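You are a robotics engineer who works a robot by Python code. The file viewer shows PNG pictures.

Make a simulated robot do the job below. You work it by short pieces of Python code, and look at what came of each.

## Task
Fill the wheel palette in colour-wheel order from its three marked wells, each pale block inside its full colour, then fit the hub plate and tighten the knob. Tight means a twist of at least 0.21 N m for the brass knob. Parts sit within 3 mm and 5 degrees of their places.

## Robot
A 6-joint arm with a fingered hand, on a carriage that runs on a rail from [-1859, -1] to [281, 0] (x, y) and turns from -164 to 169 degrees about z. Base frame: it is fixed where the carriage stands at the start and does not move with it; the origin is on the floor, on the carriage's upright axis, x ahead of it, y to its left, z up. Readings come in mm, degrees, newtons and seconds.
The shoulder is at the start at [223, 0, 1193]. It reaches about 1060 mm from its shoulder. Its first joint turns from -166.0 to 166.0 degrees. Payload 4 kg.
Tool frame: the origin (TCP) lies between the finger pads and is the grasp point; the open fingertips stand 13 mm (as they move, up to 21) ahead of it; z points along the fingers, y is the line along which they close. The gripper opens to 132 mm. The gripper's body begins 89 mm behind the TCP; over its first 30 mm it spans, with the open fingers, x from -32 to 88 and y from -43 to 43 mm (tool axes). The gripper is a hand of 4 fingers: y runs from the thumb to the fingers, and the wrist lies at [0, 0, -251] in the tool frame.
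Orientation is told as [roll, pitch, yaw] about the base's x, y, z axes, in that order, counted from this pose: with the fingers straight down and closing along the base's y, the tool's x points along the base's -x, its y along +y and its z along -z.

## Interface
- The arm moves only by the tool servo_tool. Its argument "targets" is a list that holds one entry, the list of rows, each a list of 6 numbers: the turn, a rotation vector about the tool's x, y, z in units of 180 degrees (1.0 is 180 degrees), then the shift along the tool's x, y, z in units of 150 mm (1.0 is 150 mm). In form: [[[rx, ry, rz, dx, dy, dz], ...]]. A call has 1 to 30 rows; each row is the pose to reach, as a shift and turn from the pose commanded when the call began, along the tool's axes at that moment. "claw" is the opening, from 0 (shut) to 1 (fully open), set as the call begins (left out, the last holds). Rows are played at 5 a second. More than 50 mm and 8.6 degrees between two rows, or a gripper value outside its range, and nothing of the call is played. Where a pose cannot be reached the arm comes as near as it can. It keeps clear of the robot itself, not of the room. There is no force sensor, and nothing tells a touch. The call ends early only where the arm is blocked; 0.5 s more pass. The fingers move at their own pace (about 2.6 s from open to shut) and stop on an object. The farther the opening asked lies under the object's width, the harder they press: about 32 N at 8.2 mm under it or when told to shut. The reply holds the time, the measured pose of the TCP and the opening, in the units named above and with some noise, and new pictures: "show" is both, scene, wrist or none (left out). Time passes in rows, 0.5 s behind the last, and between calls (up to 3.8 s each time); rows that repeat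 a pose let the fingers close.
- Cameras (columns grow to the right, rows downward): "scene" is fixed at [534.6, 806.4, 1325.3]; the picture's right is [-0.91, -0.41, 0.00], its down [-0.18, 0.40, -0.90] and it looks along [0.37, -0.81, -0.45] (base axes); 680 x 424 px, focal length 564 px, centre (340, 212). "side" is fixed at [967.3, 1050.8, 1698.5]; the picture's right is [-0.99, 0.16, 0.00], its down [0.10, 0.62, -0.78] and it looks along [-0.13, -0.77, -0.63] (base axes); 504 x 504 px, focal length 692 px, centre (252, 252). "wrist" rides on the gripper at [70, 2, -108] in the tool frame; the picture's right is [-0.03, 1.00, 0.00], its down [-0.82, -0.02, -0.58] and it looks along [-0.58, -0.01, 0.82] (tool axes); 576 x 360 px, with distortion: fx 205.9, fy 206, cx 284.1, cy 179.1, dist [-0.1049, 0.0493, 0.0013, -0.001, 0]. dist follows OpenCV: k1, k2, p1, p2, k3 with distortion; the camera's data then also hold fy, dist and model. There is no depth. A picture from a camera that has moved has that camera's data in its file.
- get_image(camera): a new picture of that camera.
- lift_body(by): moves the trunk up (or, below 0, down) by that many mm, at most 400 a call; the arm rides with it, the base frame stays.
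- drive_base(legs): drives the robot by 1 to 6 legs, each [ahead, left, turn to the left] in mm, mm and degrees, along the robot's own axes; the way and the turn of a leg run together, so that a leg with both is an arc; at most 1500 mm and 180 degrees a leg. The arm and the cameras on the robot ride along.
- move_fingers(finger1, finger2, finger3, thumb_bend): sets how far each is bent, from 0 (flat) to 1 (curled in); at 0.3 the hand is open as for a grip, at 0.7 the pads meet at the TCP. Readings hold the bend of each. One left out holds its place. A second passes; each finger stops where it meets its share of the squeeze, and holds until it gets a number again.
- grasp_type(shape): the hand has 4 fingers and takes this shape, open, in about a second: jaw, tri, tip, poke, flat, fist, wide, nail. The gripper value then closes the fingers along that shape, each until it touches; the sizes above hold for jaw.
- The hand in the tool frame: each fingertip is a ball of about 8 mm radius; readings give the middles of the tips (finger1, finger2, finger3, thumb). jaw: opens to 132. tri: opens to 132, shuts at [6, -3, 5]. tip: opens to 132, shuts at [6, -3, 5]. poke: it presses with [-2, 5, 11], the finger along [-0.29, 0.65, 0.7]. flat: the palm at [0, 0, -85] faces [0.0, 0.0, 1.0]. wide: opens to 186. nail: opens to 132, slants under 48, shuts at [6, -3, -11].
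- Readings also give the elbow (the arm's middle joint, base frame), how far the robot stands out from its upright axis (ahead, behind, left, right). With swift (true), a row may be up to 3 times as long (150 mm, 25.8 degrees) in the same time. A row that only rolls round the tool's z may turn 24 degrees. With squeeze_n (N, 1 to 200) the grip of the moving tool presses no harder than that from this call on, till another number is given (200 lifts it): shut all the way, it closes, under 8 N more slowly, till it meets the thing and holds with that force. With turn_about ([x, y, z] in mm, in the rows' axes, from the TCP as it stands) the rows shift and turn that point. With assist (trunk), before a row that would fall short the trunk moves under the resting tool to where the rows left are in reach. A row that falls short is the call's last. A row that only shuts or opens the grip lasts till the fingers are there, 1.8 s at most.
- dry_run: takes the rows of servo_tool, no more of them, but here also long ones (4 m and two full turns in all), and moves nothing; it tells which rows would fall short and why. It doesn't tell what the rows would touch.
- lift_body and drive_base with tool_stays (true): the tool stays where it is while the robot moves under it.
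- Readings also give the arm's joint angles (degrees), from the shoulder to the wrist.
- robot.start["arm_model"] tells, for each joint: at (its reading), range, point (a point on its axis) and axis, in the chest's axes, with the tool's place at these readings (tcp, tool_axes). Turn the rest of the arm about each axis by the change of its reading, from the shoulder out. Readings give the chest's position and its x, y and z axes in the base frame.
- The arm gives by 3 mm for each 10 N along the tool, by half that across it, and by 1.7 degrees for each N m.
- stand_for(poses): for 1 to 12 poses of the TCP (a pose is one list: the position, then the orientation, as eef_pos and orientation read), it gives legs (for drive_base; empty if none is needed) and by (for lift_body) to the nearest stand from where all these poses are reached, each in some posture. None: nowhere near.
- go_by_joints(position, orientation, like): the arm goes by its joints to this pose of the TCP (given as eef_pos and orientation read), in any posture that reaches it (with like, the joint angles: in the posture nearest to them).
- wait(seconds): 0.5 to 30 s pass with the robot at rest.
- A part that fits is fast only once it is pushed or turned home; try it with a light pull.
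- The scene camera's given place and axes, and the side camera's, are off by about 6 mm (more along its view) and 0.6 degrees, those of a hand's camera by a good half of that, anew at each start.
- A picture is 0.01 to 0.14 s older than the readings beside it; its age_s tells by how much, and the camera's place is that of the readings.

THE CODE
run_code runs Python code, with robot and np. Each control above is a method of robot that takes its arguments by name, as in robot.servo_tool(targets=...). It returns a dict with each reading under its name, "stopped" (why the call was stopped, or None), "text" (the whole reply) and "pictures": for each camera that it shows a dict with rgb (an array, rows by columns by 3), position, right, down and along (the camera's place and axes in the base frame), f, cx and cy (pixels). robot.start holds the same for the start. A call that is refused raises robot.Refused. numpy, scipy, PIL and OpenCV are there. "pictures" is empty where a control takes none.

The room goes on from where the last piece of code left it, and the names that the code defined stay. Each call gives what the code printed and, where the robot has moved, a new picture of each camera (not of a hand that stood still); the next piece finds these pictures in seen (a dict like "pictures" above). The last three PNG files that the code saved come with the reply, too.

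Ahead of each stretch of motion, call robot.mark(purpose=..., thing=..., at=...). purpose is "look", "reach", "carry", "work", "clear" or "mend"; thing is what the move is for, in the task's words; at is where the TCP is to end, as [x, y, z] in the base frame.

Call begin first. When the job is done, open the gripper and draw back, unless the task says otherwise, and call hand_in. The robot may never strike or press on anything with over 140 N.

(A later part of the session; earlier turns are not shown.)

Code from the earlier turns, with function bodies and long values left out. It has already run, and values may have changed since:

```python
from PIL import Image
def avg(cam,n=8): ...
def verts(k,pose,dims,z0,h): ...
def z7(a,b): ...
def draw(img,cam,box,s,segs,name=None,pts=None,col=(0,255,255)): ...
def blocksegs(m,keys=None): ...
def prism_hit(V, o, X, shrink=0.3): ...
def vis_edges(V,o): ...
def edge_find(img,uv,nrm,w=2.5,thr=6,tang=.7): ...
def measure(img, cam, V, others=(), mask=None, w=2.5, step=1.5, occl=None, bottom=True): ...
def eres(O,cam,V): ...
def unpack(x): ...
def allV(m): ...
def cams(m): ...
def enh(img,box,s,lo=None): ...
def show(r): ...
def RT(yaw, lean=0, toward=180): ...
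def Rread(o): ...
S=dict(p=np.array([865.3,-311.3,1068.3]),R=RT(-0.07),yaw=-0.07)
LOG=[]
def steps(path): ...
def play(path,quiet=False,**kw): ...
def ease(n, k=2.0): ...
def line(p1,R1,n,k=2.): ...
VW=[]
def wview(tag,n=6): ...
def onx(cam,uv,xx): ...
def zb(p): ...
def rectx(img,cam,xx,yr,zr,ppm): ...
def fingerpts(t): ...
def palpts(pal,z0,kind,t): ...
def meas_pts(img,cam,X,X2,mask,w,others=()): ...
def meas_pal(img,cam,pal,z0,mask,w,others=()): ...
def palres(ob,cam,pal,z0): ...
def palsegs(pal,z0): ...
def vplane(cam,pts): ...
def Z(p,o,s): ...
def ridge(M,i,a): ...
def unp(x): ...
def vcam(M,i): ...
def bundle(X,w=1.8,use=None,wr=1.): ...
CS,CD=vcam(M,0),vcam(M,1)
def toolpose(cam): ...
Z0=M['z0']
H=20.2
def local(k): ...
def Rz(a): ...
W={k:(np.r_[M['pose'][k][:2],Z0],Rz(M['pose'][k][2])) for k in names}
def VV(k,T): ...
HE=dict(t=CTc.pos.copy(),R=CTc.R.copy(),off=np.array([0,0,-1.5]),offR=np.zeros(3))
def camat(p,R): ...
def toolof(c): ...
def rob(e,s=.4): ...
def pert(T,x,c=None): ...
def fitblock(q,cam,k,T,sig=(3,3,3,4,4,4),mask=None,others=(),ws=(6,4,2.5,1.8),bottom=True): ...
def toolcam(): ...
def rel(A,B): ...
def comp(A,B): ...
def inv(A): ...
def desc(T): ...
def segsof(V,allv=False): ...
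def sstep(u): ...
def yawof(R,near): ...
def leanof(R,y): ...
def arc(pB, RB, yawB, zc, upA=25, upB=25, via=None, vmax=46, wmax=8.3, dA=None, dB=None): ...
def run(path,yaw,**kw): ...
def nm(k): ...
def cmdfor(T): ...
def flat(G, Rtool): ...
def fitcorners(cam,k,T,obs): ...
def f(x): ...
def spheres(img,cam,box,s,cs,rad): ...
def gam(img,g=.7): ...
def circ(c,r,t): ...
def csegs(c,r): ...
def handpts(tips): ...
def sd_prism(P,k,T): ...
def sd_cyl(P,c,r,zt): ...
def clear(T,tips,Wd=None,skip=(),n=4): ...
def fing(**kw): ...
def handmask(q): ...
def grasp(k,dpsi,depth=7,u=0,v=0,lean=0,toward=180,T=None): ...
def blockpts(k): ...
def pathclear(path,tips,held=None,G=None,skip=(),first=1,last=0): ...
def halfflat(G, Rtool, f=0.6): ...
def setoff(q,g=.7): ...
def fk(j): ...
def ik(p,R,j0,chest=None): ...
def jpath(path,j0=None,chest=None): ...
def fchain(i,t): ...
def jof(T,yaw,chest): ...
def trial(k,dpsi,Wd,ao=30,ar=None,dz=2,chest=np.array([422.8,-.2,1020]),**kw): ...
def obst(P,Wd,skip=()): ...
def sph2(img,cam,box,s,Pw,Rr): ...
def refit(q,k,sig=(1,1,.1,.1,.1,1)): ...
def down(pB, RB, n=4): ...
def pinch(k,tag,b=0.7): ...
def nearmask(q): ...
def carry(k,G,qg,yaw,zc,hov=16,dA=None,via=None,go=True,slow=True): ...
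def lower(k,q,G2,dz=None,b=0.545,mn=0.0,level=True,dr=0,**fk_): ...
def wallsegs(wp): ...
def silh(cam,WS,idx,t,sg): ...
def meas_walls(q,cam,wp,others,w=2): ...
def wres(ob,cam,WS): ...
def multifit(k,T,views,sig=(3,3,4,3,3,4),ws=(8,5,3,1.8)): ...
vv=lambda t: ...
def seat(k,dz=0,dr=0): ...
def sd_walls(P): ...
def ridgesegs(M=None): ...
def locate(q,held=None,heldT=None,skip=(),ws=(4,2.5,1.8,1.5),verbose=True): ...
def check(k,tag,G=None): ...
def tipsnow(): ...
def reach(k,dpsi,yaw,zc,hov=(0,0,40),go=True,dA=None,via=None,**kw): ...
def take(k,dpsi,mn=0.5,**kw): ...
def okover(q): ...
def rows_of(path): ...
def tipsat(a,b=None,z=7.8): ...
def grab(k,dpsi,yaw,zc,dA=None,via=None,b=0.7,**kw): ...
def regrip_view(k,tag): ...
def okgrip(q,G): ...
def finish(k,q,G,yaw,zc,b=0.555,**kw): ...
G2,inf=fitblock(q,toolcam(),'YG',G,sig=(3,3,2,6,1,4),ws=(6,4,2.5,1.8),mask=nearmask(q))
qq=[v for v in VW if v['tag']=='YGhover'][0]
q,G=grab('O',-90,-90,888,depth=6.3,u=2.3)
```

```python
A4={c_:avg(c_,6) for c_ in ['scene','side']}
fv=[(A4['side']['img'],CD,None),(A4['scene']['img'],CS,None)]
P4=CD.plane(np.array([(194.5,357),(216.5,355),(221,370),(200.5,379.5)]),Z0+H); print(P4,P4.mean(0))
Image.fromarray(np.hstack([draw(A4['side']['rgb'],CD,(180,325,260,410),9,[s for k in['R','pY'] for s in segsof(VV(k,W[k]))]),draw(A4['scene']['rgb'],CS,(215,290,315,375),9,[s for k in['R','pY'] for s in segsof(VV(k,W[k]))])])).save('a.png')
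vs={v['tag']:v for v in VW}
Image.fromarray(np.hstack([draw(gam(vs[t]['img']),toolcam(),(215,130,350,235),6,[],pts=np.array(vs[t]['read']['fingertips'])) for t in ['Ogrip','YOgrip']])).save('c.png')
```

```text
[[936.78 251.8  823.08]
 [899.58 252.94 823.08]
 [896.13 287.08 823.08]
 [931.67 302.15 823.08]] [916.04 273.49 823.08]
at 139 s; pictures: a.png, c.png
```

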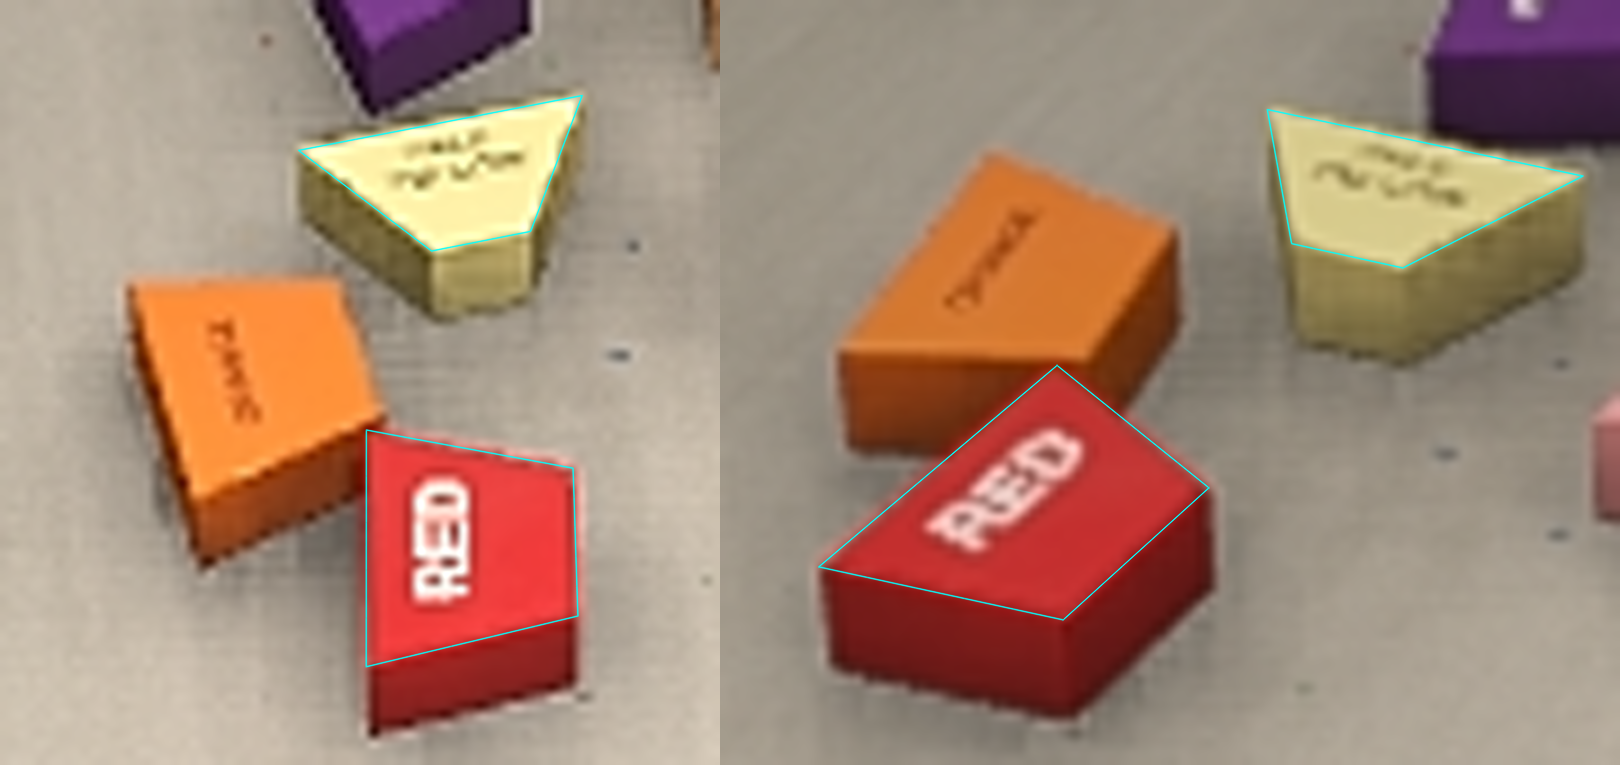

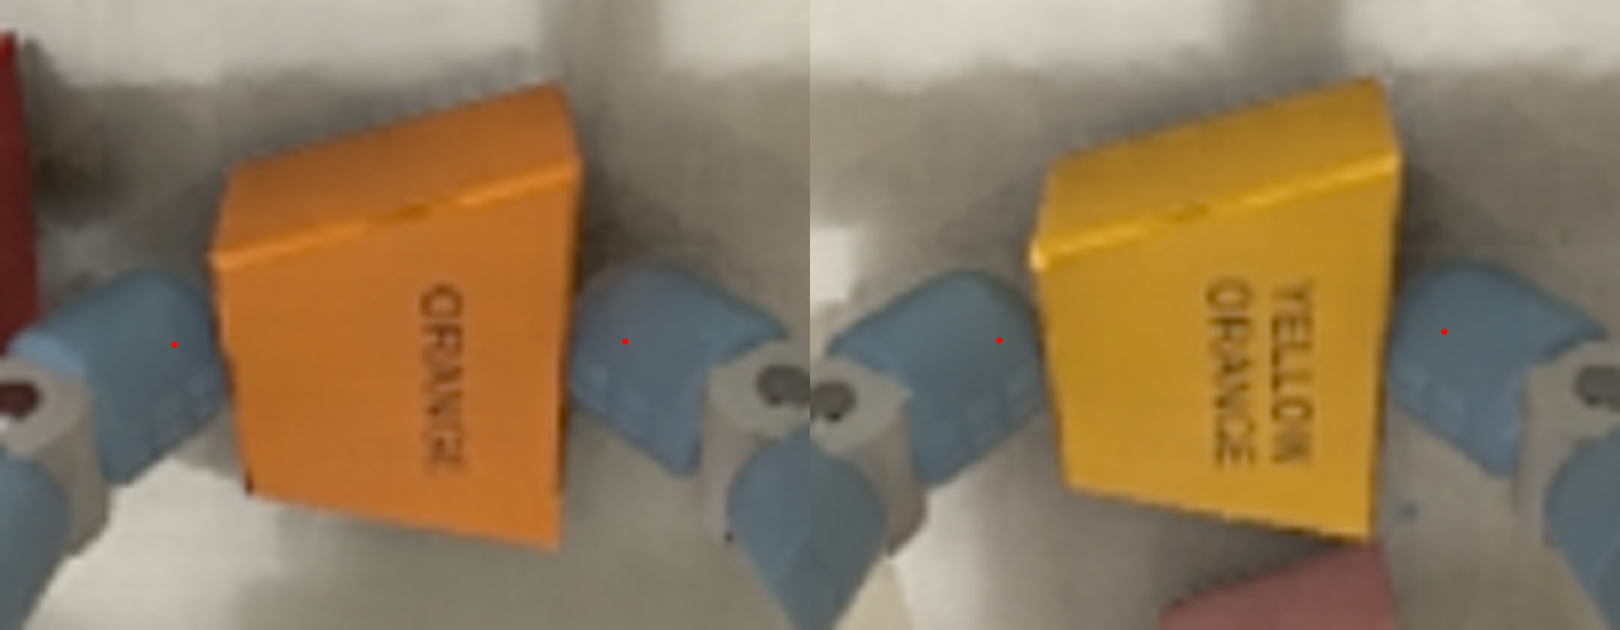

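```python
TO=multifit('O',(np.array([916.2,274.5,Z0]),Rz(9)),fv,sig=(3,3,.2,.2,.2,5),ws=(3,2.5,1.8)); W['O']=flat(TO,np.eye(3)); print(desc(W['O']))
for k in ['R','pY']: multifit(k,W[k],fv,sig=(3,3,.2,.2,.2,5),ws=(2.5,1.8))
def sepof(r): t=r['fingertips']; return t[1][1]-t[2][1]
def pinch(k,tag,b=0.7,lim=51.0):
    r=fing(finger2=b,finger3=b)
    if sepof(r)>lim:
        r=robot.wait(seconds=0.5); LOG.append((S['p'].copy(),S['R'].copy(),{a:v for a,v in r.items() if a!='pictures'})); print('after wait',r['fingertips'][1:3])
    q,G=regrip_view(k,tag)
    draw(gam(q['img']),toolcam(),(200,130,380,250),6,segsof(VV(k,G),True),'b.png',pts=np.array(q['read']['fingertips']))
    return q,G
HE['off']=np.array([-0.9,0.9,-.4])
Tg=grasp('O',-90,depth=7); pG_,RG_=cmdfor(Tg); yaw=yawof(RG_,-80)
robot.mark(purpose='mend',thing=nm('O'),at=[float(v) for v in pG_])
r=fing(finger2=0.56,finger3=0.56)
path=arc(pG_+[0,0,36],RG_,yaw,885,upA=12,upB=3); print(pathclear(path,tipsat(31),first=0),clear(Tg,tipsat(31)))
r=run(path,yaw,squeeze_n=11)
q=wview('Ohover',3); q['mask']=handmask(q); c=locate(q,skip=['O']); print(refit(q,'O',sig=(2,2,.1,.1,.1,3))['x']); setoff(q,.8)
q,G=take('O',-90,depth=7)
```

```text
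O x [-0.73 -0.32  0.01 -0.02 -0.01 -1.66] [(34, 0.12), (55, 0.09)]
[915.53 274.07 802.89   0.     0.     7.34]
R x [ 0.02 -0.17  0.03  0.02 -0.    0.63] [(36, 0.09), (61, 0.06)]
pY x [ 0.38 -0.    0.02 -0.01 -0.04 -0.11] [(43, 0.13), (41, 0.19)]
t 140.0 None [[17.2, 102.3, -12.4], [-17.6, 29.1, 5.5], [-18.2, -30.4, 5.1], [18.7, -100.8, -13.7]] [0.0, 0.57, 0.56, 0.0]
(18.6, 'ribs', 'f3d', 0) [(4.5, 'O', 'f2d'), (5.5, 'table', 'f2d'), (10.0, 'pY', 'f3d'), (17.0, 'R', 'f3d')]
t 143.0 rows 12 stop None cmd [914.14 290.92 860.29] err [-0.24  0.48  1.41] [0.04 0.36 0.16] j [-35.4, 28.3, 0.0, 112.5, 0.5, 39.5, 27.6] tips [[17.2, 102.3, -12.4], [-18.3, 31.1, 5.0], [-17.7, -31.0, 5.4], [18.7, -100.8, -13.7]] [0.0, 0.56, 0.56, 0.0] 189.3
cam in cmd tool [  71.23    1.67 -108.59] [ 0.23  0.1  -0.18]
Ohover n 504 med 0.21 tool-cmd [ 0.79  1.3  -0.02] [-0.02  0.18  0.25]
[-0.43  0.26 -0.02 -0.01  0.   -0.63]
[(7.9, 'table', 'f3d'), (11.0, 'pY', 'f3d'), (16.4, 'R', 'f3d'), (26.4, 'pR', 'thd')] (4.5, 'O', 'f3d', 3)
t 144.1 rows 4 stop None cmd [912.52 290.83 823.98] err [-0.22  0.67 -0.88] [0.04 0.36 0.29] j [-35.5, 31.9, 0.0, 113.8, 0.6, 34.6, 28.1] tips [[17.2, 102.3, -12.4], [-18.3, 31.1, 5.0], [-17.7, -31.0, 5.4], [18.7, -100.8, -13.7]] [0.0, 0.56, 0.56, 0.0] 189.3
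t 145.4 None [[17.2, 102.3, -12.4], [-17.4, 26.3, 7.6], [-17.9, -26.0, 7.9], [18.7, -100.8, -13.7]] [0.0, 0.58, 0.59, 0.0]
after wait [[-17.4, 26.3, 7.6], [-17.9, -26.0, 7.9]]
cam in cmd tool [  70.3     0.29 -108.2 ] [ 0.22  0.05 -0.24]
Ogrip n 278 med 0.23 tool-cmd [ 0.39  0.65 -0.28] [0.14 0.02 0.32]
moved [ 0.35 -0.4  -0.11 -0.35 -0.21  0.43] 182 0.13 in hand [-17.9    0.52  20.88 179.5    0.36  89.78]
tips in block [array([25.87,  0.29, 13.12]), array([-26.43,  -0.02,  13.15])]
at 146 s; pictures: scene, wrist, side, b.png
```

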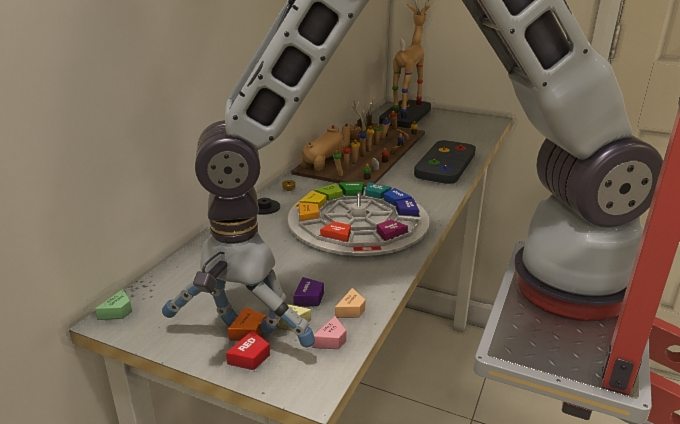

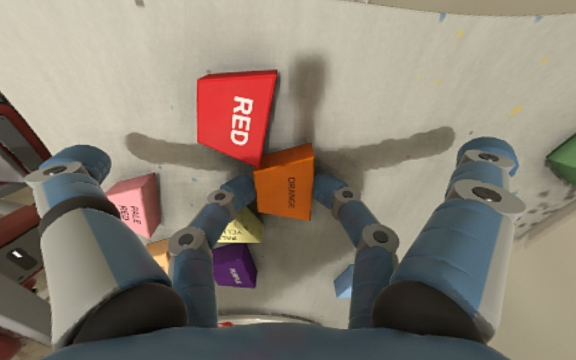

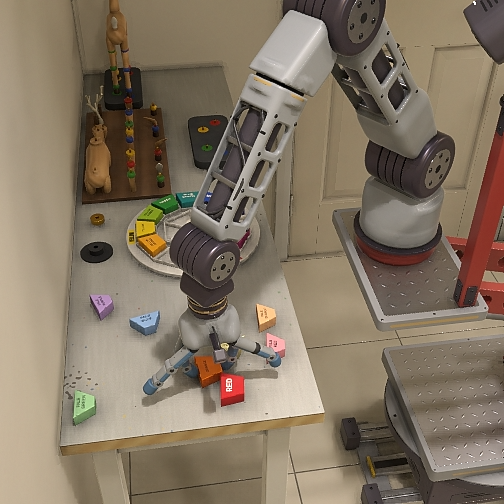

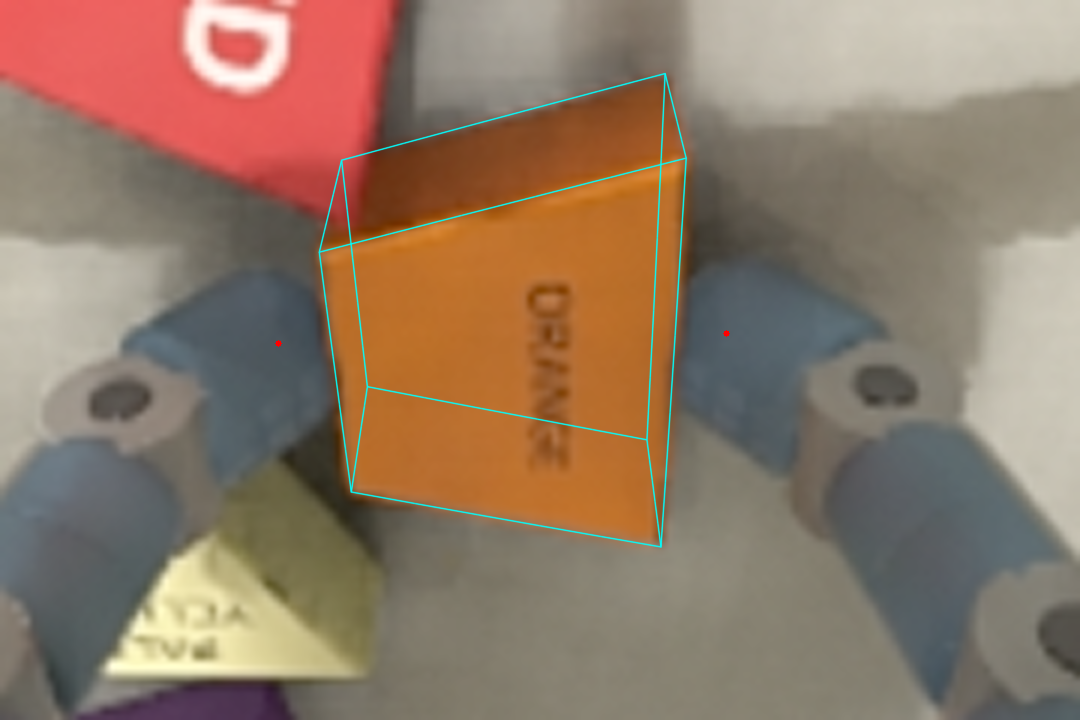

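```python
def pinch(k,tag,b=0.7):
    r=fing(finger2=b,finger3=b)
    q,G=regrip_view(k,tag)
    draw(gam(q['img']),toolcam(),(200,130,380,250),6,segsof(VV(k,G),True),'b.png',pts=np.array(q['read']['fingertips']))
    return q,G
finish('O',q,G,-30,882,b=0.56,dA=(0.15,-.15,1))
```

```text
rows 14 clear (4.7, 'R', 'held', 2) jmin [-35.  19. 113.  -0.  33. -62.] jmax [  2.  31. 125.   0.  40.  29.]
t 149.1 rows 14 stop None cmd [940.36 -17.45 852.41] err [-0.86  0.15 -1.01] [-0.28  0.06  0.04] j [2.0, 23.0, 0.0, 124.6, -0.5, 33.0, -61.5] tips [[17.2, 102.3, -12.4], [-17.4, 26.3, 7.6], [-17.9, -26.0, 7.9], [18.7, -100.8, -13.7]] [0.0, 0.58, 0.59, 0.0] 189.3
cam in cmd tool [  71.18    0.7  -108.14] [ 0.32  0.01 -0.11]
slip [ 0.17  0.05 -0.29 -0.53 -0.09  0.31] 187 0.19
Oover n 688 med 0.15 tool-cmd [ 0.   -0.05 -1.22] [-0.17  0.17  0.13]
block vs hover [ 0.21 -1.14 -0.97 -0.68  0.01  0.34]
tips in block [array([25.7 ,  0.12, 13.37]), array([-26.6 ,   0.1 ,  13.48])]
release height 1.5 [(0.1, 'ribs', 'f2d'), (7.2, 'pal', 'f2d'), (16.3, 'RO', 'f3d'), (17.0, 'YO', 'f3d')]
t 150.2 rows 3 stop None cmd [939.67 -17.16 838.76] err [0.23 0.56 0.24] [-0.06 -0.17 -0.25] j [1.9, 24.5, 0.0, 125.0, -0.5, 31.0, -60.8] tips [[17.2, 102.3, -12.4], [-17.4, 26.3, 7.6], [-17.9, -26.0, 7.9], [18.7, -100.8, -13.7]] [0.0, 0.58, 0.59, 0.0] 189.3
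t 151.5 None [[17.2, 102.3, -12.4], [-18.8, 31.7, 6.4], [-17.1, -31.2, 6.1], [18.7, -100.8, -13.7]] [0.0, 0.56, 0.56, 0.0]
cam in cmd tool [  71.51    0.47 -106.55] [ 0.03 -0.22  0.12]
Ofree n 669 med 0.16 tool-cmd [ 0.41  0.49 -0.94] [-0.01 -0.09 -0.09]
O off seat [ 0.64 -0.02 -0.14 -0.13 -0.3   0.15] n 138 med 0.21
at 152 s; pictures: scene, wrist, side, b.png, a.png
```

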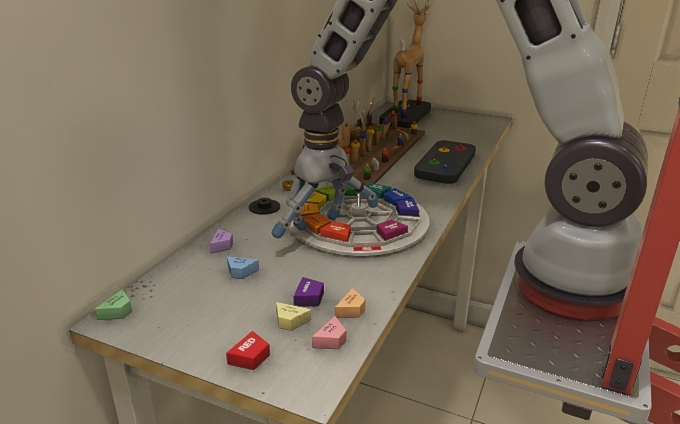

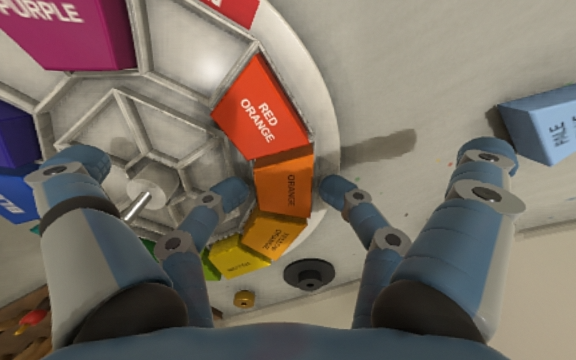

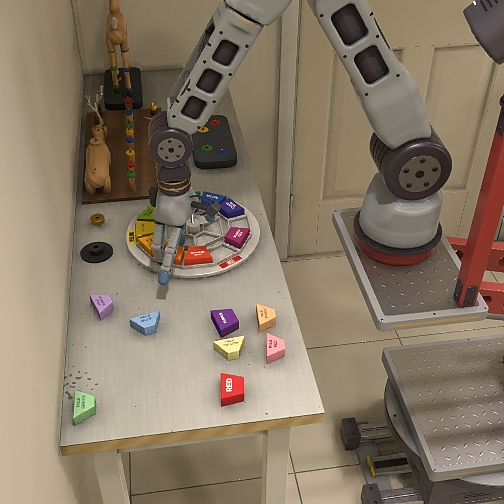

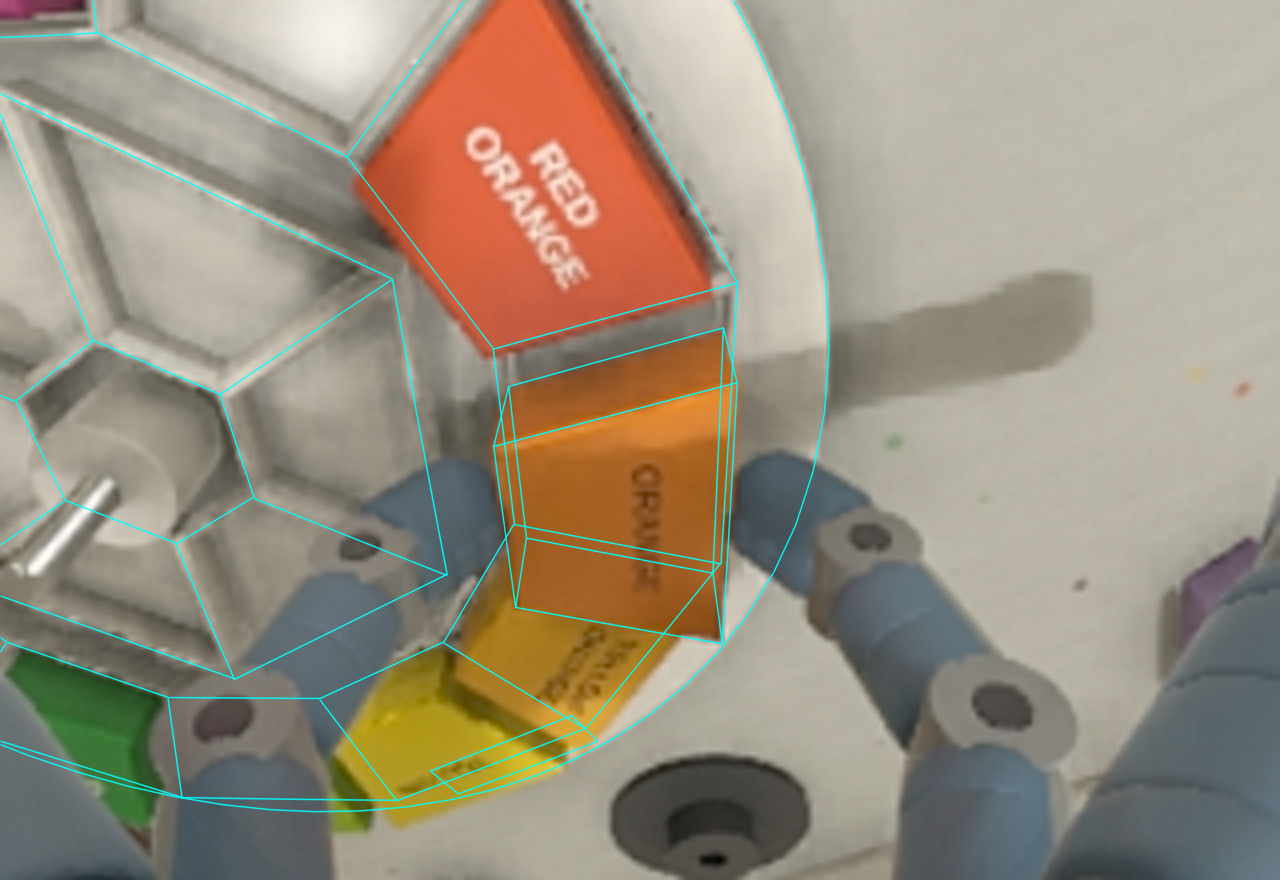

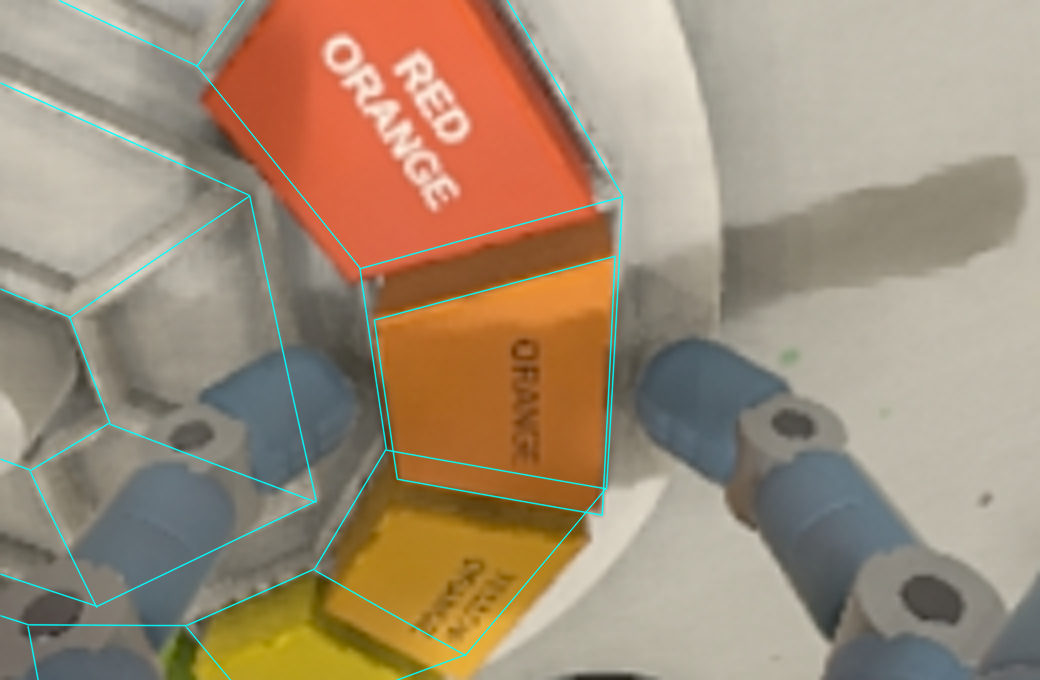

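```python
HE['off']=np.array([-0.1,0.9,-0.3])
q,G=grab('R',-90,-97,882,depth=7)
finish('R',q,G,30,884,b=0.56)
```

```text
rows 14 clear (4.7, 'R', 'f3d', 13) at grip [(4.7, 'R', 'f3d'), (6.9, 'table', 'f2d'), (54.9, 'pR', 'f3d'), (66.3, 'pY', 'f2d')] jmin [-42.  19. 112.  -0.  33. -61.] jmax [  2.  32. 125.   0.  41.  49.]
t 154.7 rows 14 stop None cmd [884.95 337.99 824.18] err [-2.15  0.21 -0.68] [ 0.02  0.05 -0.08] j [-41.8, 32.4, 0.0, 112.6, 0.2, 35.1, 48.7] tips [[17.2, 102.3, -12.4], [-18.3, 31.3, 4.8], [-17.1, -31.2, 6.1], [18.7, -100.8, -13.7]] [0.0, 0.56, 0.56, 0.0] 189.3
t 155.9 None [[17.2, 102.3, -12.4], [-18.1, 25.4, 8.2], [-18.1, -25.3, 8.2], [18.7, -100.8, -13.7]] [0.0, 0.58, 0.59, 0.0]
cam in cmd tool [  70.43    0.64 -109.04] [-0.08  0.03 -0.09]
Rgrip n 239 med 0.25 tool-cmd [-0.3   1.33  0.24] [ 0.02 -0.11  0.12]
moved [ 0.03 -0.17  0.45  2.85 -0.48  0.89] 187 0.17 in hand [ -17.67    0.41   21.06 -177.17    0.54   89.15]
tips in block [array([25.1 , -0.17, 12.65]), array([-25.59,   0.6 ,  13.09])]
rows 21 clear (6.9, 'RP', 'held', 20) jmin [ -42.   10.  112.   -0.   26. -125.] jmax [  6.  32. 140.   0.  41.  49.]
t 160.5 rows 21 stop None cmd [843.01 -35.39 852.57] err [-0.11 -0.11 -0.37] [ 0.08 -0.01 -0.11] j [5.8, 14.0, 0.0, 140.3, 0.1, 25.8, -125.1] tips [[17.2, 102.3, -12.4], [-18.1, 25.4, 8.2], [-18.1, -25.3, 8.2], [18.7, -100.8, -13.7]] [0.0, 0.58, 0.59, 0.0] 189.3
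cam in cmd tool [  70.94    2.89 -108.35] [-0.11 -0.09 -0.03]
slip [ 0.4  -0.19 -1.38 -2.32  1.62 -0.35] 179 0.22
Rover n 763 med 0.17 tool-cmd [-0.38  0.59 -0.22] [0.15 0.04 0.16]
block vs hover [ 0.11 -0.48 -1.03  0.62  0.91 -0.25]
tips in block [array([24.75,  0.24, 14.73]), array([-25.94,   0.72,  13.77])]
release height 1.0 [(0.1, 'ribs', 'f2d'), (7.5, 'pal', 'f3d'), (16.8, 'RP', 'f3d'), (17.5, 'RO', 'f3d')]
t 161.5 rows 3 stop None cmd [842.78 -36.07 838.67] err [ 0.62 -1.13  1.93] [-0.06 -0.2   0.17] j [5.9, 16.0, 0.0, 140.7, 0.1, 23.6, -125.7] tips [[17.2, 102.3, -12.4], [-18.5, 26.1, 7.2], [-18.1, -23.8, 8.2], [18.7, -100.8, -13.7]] [0.0, 0.58, 0.59, 0.0] 189.3
t 162.7 None [[17.2, 102.3, -12.4], [-17.9, 32.1, 5.5], [-17.8, -30.9, 6.7], [18.7, -100.8, -13.7]] [0.0, 0.55, 0.56, 0.0]
cam in cmd tool [  71.19    2.47 -110.02] [ 0.04 -0.19 -0.2 ]
Rfree n 702 med 0.17 tool-cmd [0.4  0.01 1.22] [-0.03 -0.17  0.29]
R off seat [-0.56 -0.01  0.33  0.5   0.4   0.47] n 135 med 0.26
at 163 s; pictures: scene, wrist, side, b.png, a.png
```

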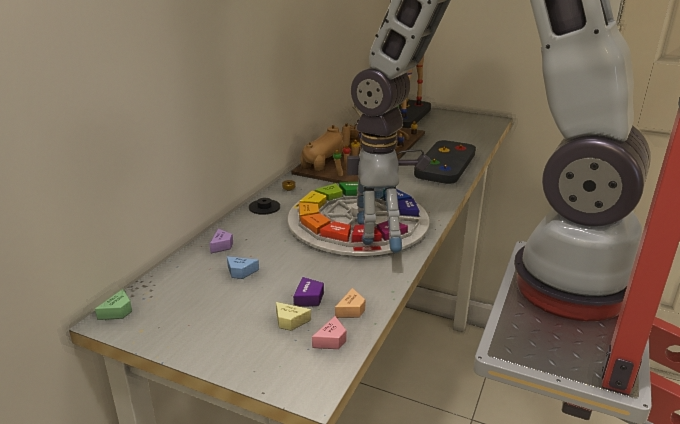

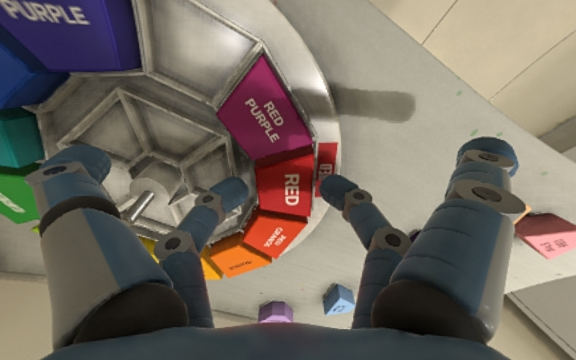

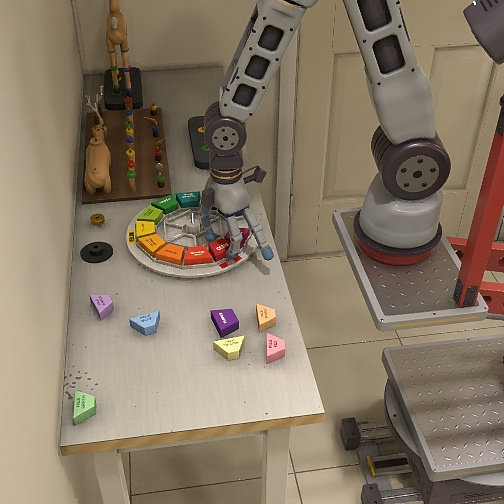

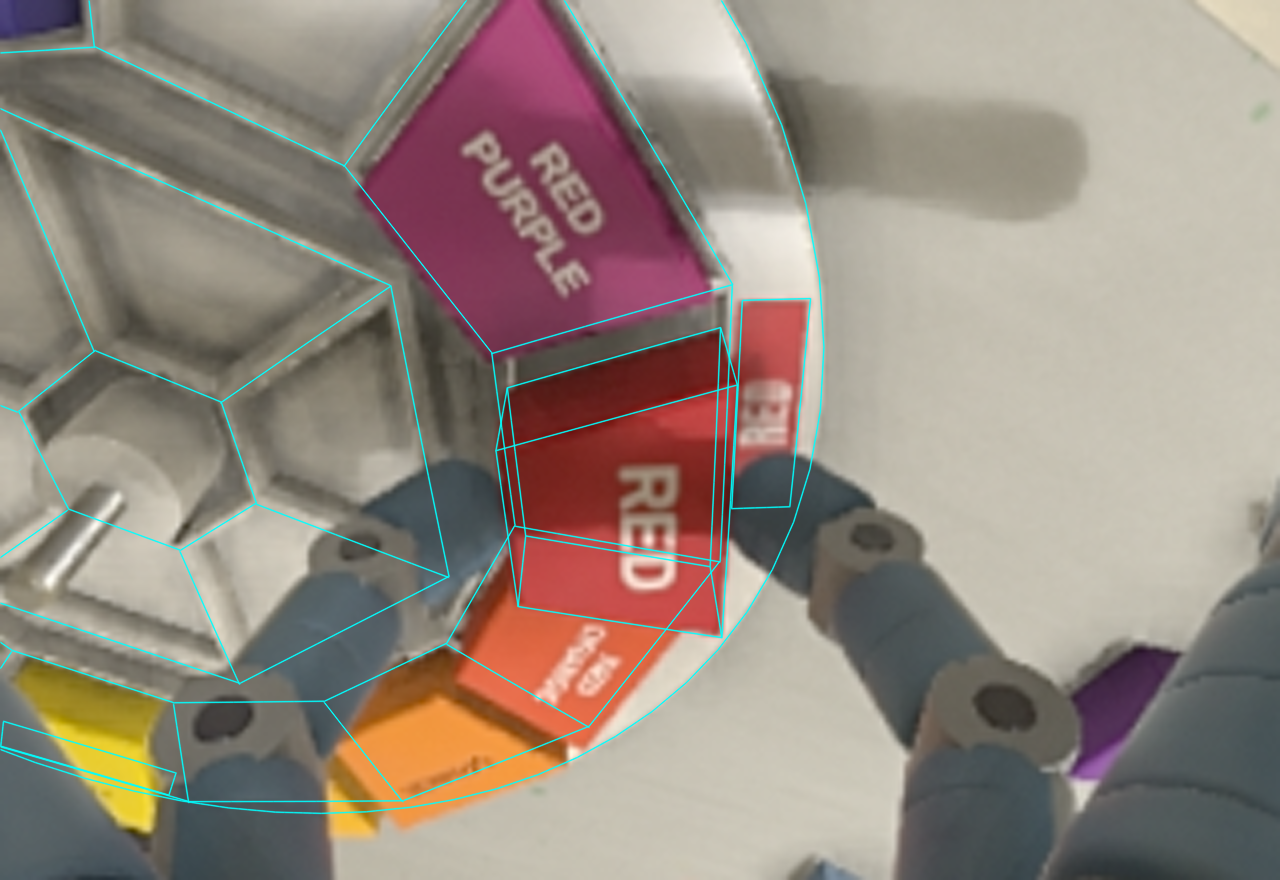

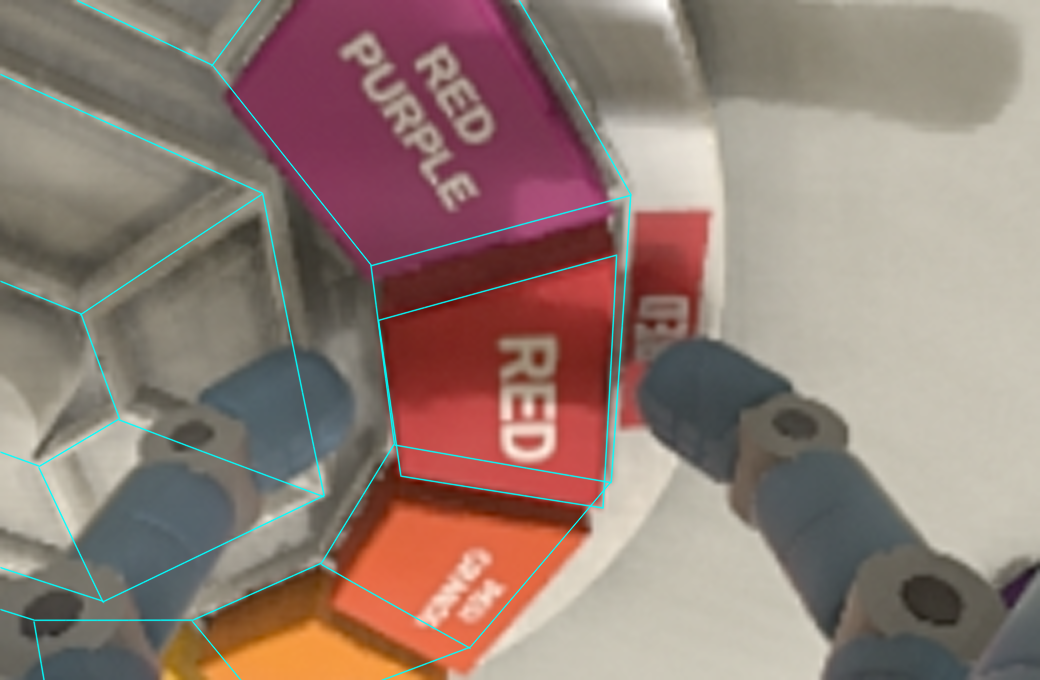

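```python
def lower(k,q,G2,dz=None,b=0.545,mn=0.0,level=True,dr=0,dmin=2.5,dmax=7,**fk_):
    setoff(q,.8); Gf=flat(G2,q['tool'][1]) if level else G2; tips=q['read']['fingertips']
    for d in ([dz] if dz is not None else np.arange(dmin,18,.5)):
        Tp=comp(seat(k,d,dr),inv(Gf)); cl=clear(Tp,tips,skip=[k])
        if cl[0][0]>=mn: break
    print('release height',d,cl); assert dz is not None or d<dmax
    pB,RB=cmdfor(Tp); p1=S['p']+(pB-S['p'])*[1,1,.3]
    r=run([(p1,RB),(p1+(pB-p1)*.7,RB),(pB,RB)],S['yaw'])
    robot.mark(purpose='clear',thing=nm(k),at=[float(v) for v in S['p']])
    r=fing(finger2=b,finger3=b,**fk_)
    return check(k,k+'free',G2)
HE['off']=np.array([-0.5,0.9,-0.2])
q,G=grab('P',-90,-77,884,depth=7)
finish('P',q,G,-270,903,b=0.56)
```

```text
rows 17 clear (4.4, 'P', 'f3d', 15) at grip [(4.4, 'P', 'f3d'), (6.6, 'table', 'f3d'), (13.6, 'pO', 'f3d'), (37.9, 'pY', 'f2d')] jmin [ -26.   10.  129.    0.   26. -126.] jmax [  6.  24. 140.   0.  34.  13.]
t 166.6 rows 17 stop None cmd [870.06 181.48 824.08] err [-0.46  1.22 -0.08] [-0.02 -0.05  0.15] j [-26.7, 23.8, 0.0, 130.2, -0.3, 26.3, 13.5] tips [[17.2, 102.3, -12.4], [-17.8, 30.6, 4.6], [-17.8, -31.4, 4.7], [18.7, -100.8, -13.7]] [0.0, 0.56, 0.56, 0.0] 189.3
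t 167.9 None [[17.2, 102.3, -12.4], [-17.7, 24.2, 8.0], [-18.8, -25.9, 7.8], [18.7, -100.8, -13.7]] [0.0, 0.59, 0.59, 0.0]
cam in cmd tool [  71.87    1.32 -107.88] [-0.1  -0.35  0.21]
Pgrip n 476 med 0.29 tool-cmd [-0.21  0.96  0.82] [ 0.13 -0.21 -0.12]
moved [-0.4  -0.62 -0.26  0.26 -0.96  1.02] 182 0.18 in hand [ -18.48   -0.4    22.24 -179.86    0.87   88.77]
tips in block [array([24.82,  0.29, 13.87]), array([-25.28,   0.27,  14.83])]
rows 28 clear (7.7, 'RP', 'held', 27) jmin [-26.   5. 129.  -0.  26.  13.] jmax [ 23.  23. 142.   0.  37. 159.]
t 174.0 rows 28 stop None cmd [ 809.66 -128.63  853.76] err [-0.96  0.73 -0.66] [-0.08 -0.04 -0.14] j [22.5, 13.1, 0.0, 141.7, -0.7, 25.3, 159.4] tips [[17.2, 102.3, -12.4], [-18.1, 26.0, 8.2], [-18.8, -25.9, 7.8], [18.7, -100.8, -13.7]] [0.0, 0.59, 0.58, 0.0] 189.3
cam in cmd tool [  70.56    2.67 -107.48] [-0.08  0.   -0.02]
slip [ 0.31  0.23  0.09  2.12  0.03 -0.87] 183 0.18
Pover n 662 med 0.25 tool-cmd [-0.38 -0.25 -1.15] [ 0.07 -0.01  0.16]
block vs hover [ 0.12  1.53 -0.41  2.33 -1.05 -0.81]
tips in block [array([26.31, -0.08, 13.57]), array([-25.58,  -0.4 ,  14.72])]
release height 2.5 [(1.6, 'ribs', 'f3d'), (8.8, 'pal', 'f2d'), (17.2, 'RP', 'f3d'), (17.5, 'BP', 'f3d')]
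t 174.9 rows 3 stop None cmd [ 809.83 -127.89  840.58] err [-0.13 -0.51 -0.48] [ 0.25 -0.08 -0.19] j [22.6, 15.2, 0.0, 141.9, 0.0, 23.4, 157.9] tips [[17.2, 102.3, -12.4], [-18.1, 26.0, 8.2], [-18.8, -25.9, 7.8], [18.7, -100.8, -13.7]] [0.0, 0.59, 0.58, 0.0] 189.3
t 176.2 None [[17.2, 102.3, -12.4], [-18.2, 30.9, 5.6], [-17.8, -31.7, 5.7], [18.7, -100.8, -13.7]] [0.0, 0.56, 0.55, 0.0]
cam in cmd tool [  71.93    2.53 -108.54] [-0.03 -0.28  0.13]
Pfree n 611 med 0.24 tool-cmd [ 0.15 -0.34 -0.53] [0.34 0.04 0.06]
P off seat [-0.21  0.16  0.37  2.01  0.14 -0.02] n 131 med 0.24
at 176 s; pictures: scene, wrist, side, b.png, a.png
```

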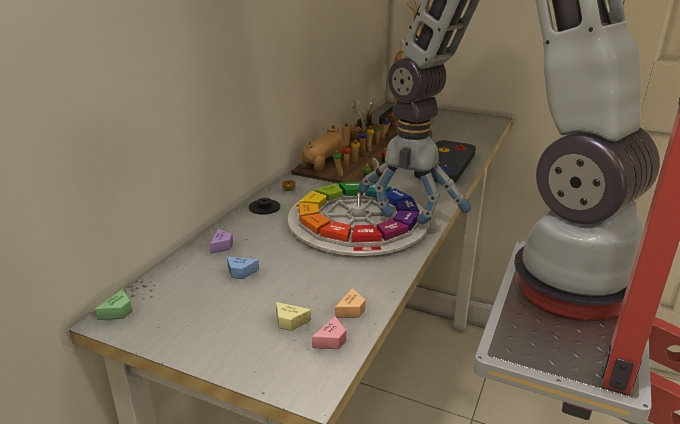

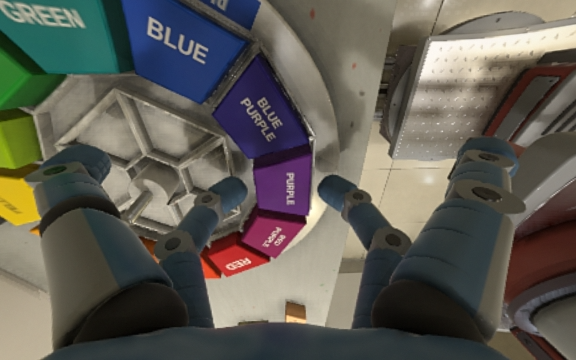

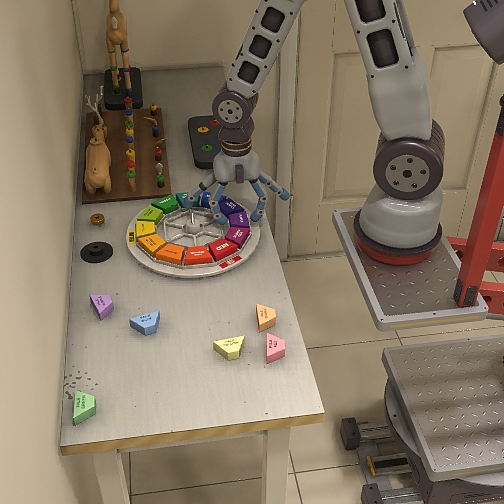

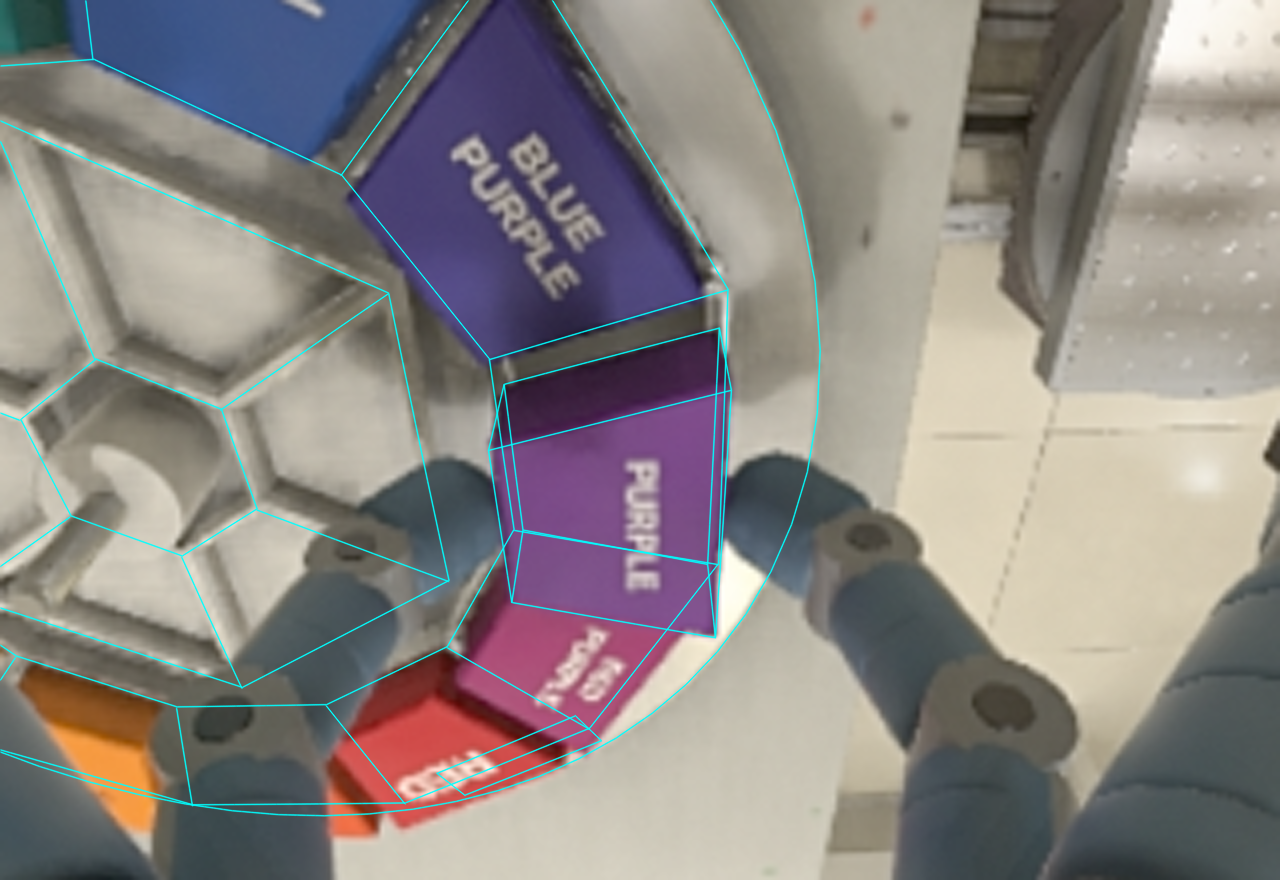

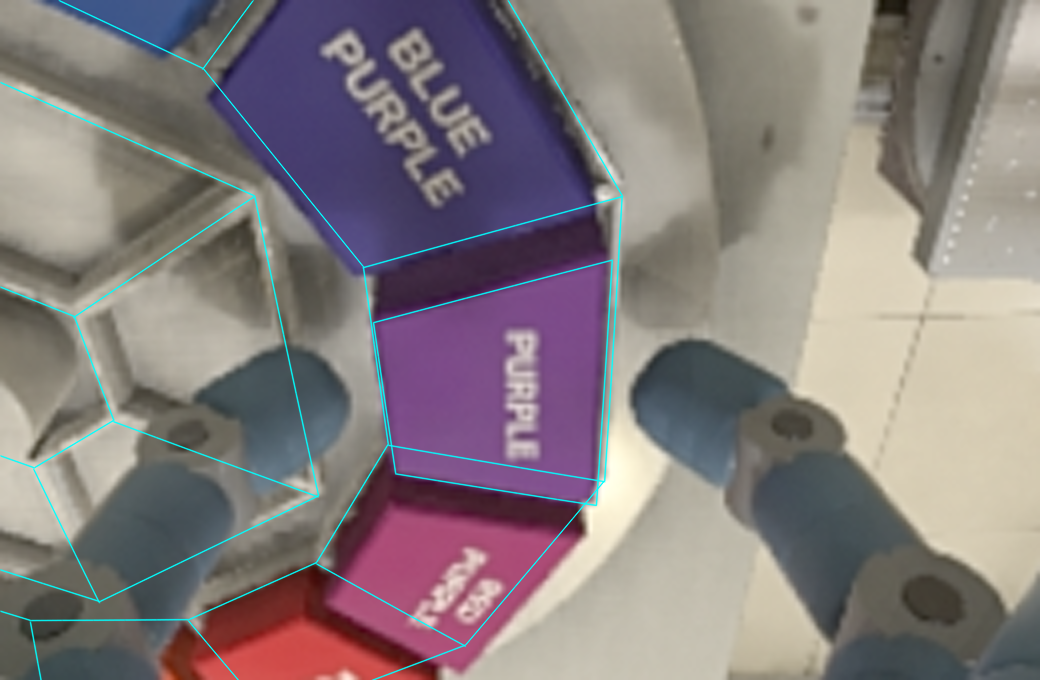

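```python
HE['off']=np.array([-0.3,0.9,0.2])
q=reach('pO',180,-183,886,hov=(0,0,36),u=-0.5,depth=6.5)
print(refit(q,'pR')['x'])
q,G=take('pO',180,u=-0.5,depth=6.5)
```

```text
rows 15 clear (13.0, 'P', 'f3d', 1) at grip [(3.3, 'pR', 'f3d'), (8.1, 'table', 'f3d'), (22.3, 'pY', 'thd'), (46.5, 'pal', 'f1d')] jmin [-28.   6. 138.  -0.  25. 121.] jmax [ 23.  14. 143.   0.  32. 158.]
t 179.8 rows 15 stop None cmd [816.66 164.33 860.18] err [-0.16 -1.43 -0.68] [0.01 0.05 0.13] j [-27.7, 14.2, 0.0, 138.2, 0.5, 27.7, 120.6] tips [[17.2, 102.3, -12.4], [-17.9, 30.6, 4.2], [-17.8, -31.0, 4.6], [18.7, -100.8, -13.7]] [0.0, 0.56, 0.56, 0.0] 189.3
cam in cmd tool [  67.06    2.6  -105.49] [ 0.06 -0.04 -0.15]
pOhover n 389 med 0.21 tool-cmd [-0.95 -0.4  -1.52] [ 0.17 -0.1   0.05]
refit [ 0.19 -0.14 -0.01 -0.   -0.01 -0.4 ] 164
[ 0.07  0.44 -0.01 -0.   -0.01  0.25]
[(4.5, 'pR', 'f3d'), (9.2, 'table', 'f3d'), (21.5, 'pY', 'thd'), (46.4, 'pal', 'f1d')] (2.4, 'pO', 'f2d', 3)
t 181.0 rows 4 stop None cmd [817.35 165.1  825.55] err [-0.55  0.3   0.15] [0.22 0.14 0.13] j [-27.9, 19.2, 0.0, 139.0, 0.6, 21.9, 121.1] tips [[17.2, 102.3, -12.4], [-17.9, 30.6, 4.2], [-17.8, -31.0, 4.6], [18.7, -100.8, -13.7]] [0.0, 0.56, 0.56, 0.0] 189.3
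t 182.2 None [[17.2, 102.3, -12.4], [-17.9, 26.0, 7.5], [-17.7, -26.2, 8.4], [18.7, -100.8, -13.7]] [0.0, 0.58, 0.59, 0.0]
cam in cmd tool [  67.66    1.96 -108.72] [ 0.12 -0.08  0.02]
pOgrip n 296 med 0.22 tool-cmd [-0.64  0.47  0.37] [ 0.28 -0.12  0.01]
moved [-0.31  0.69 -1.21 -0.13  0.22  0.49] 197 0.17 in hand [-17.88   0.11  24.27 179.59  -0.17  -0.58]
tips in block [array([ -0.33, -26.  ,  16.58]), array([ 0.4 , 26.2 , 16.06])]
at 182 s; pictures: scene, wrist, side, b.png
```

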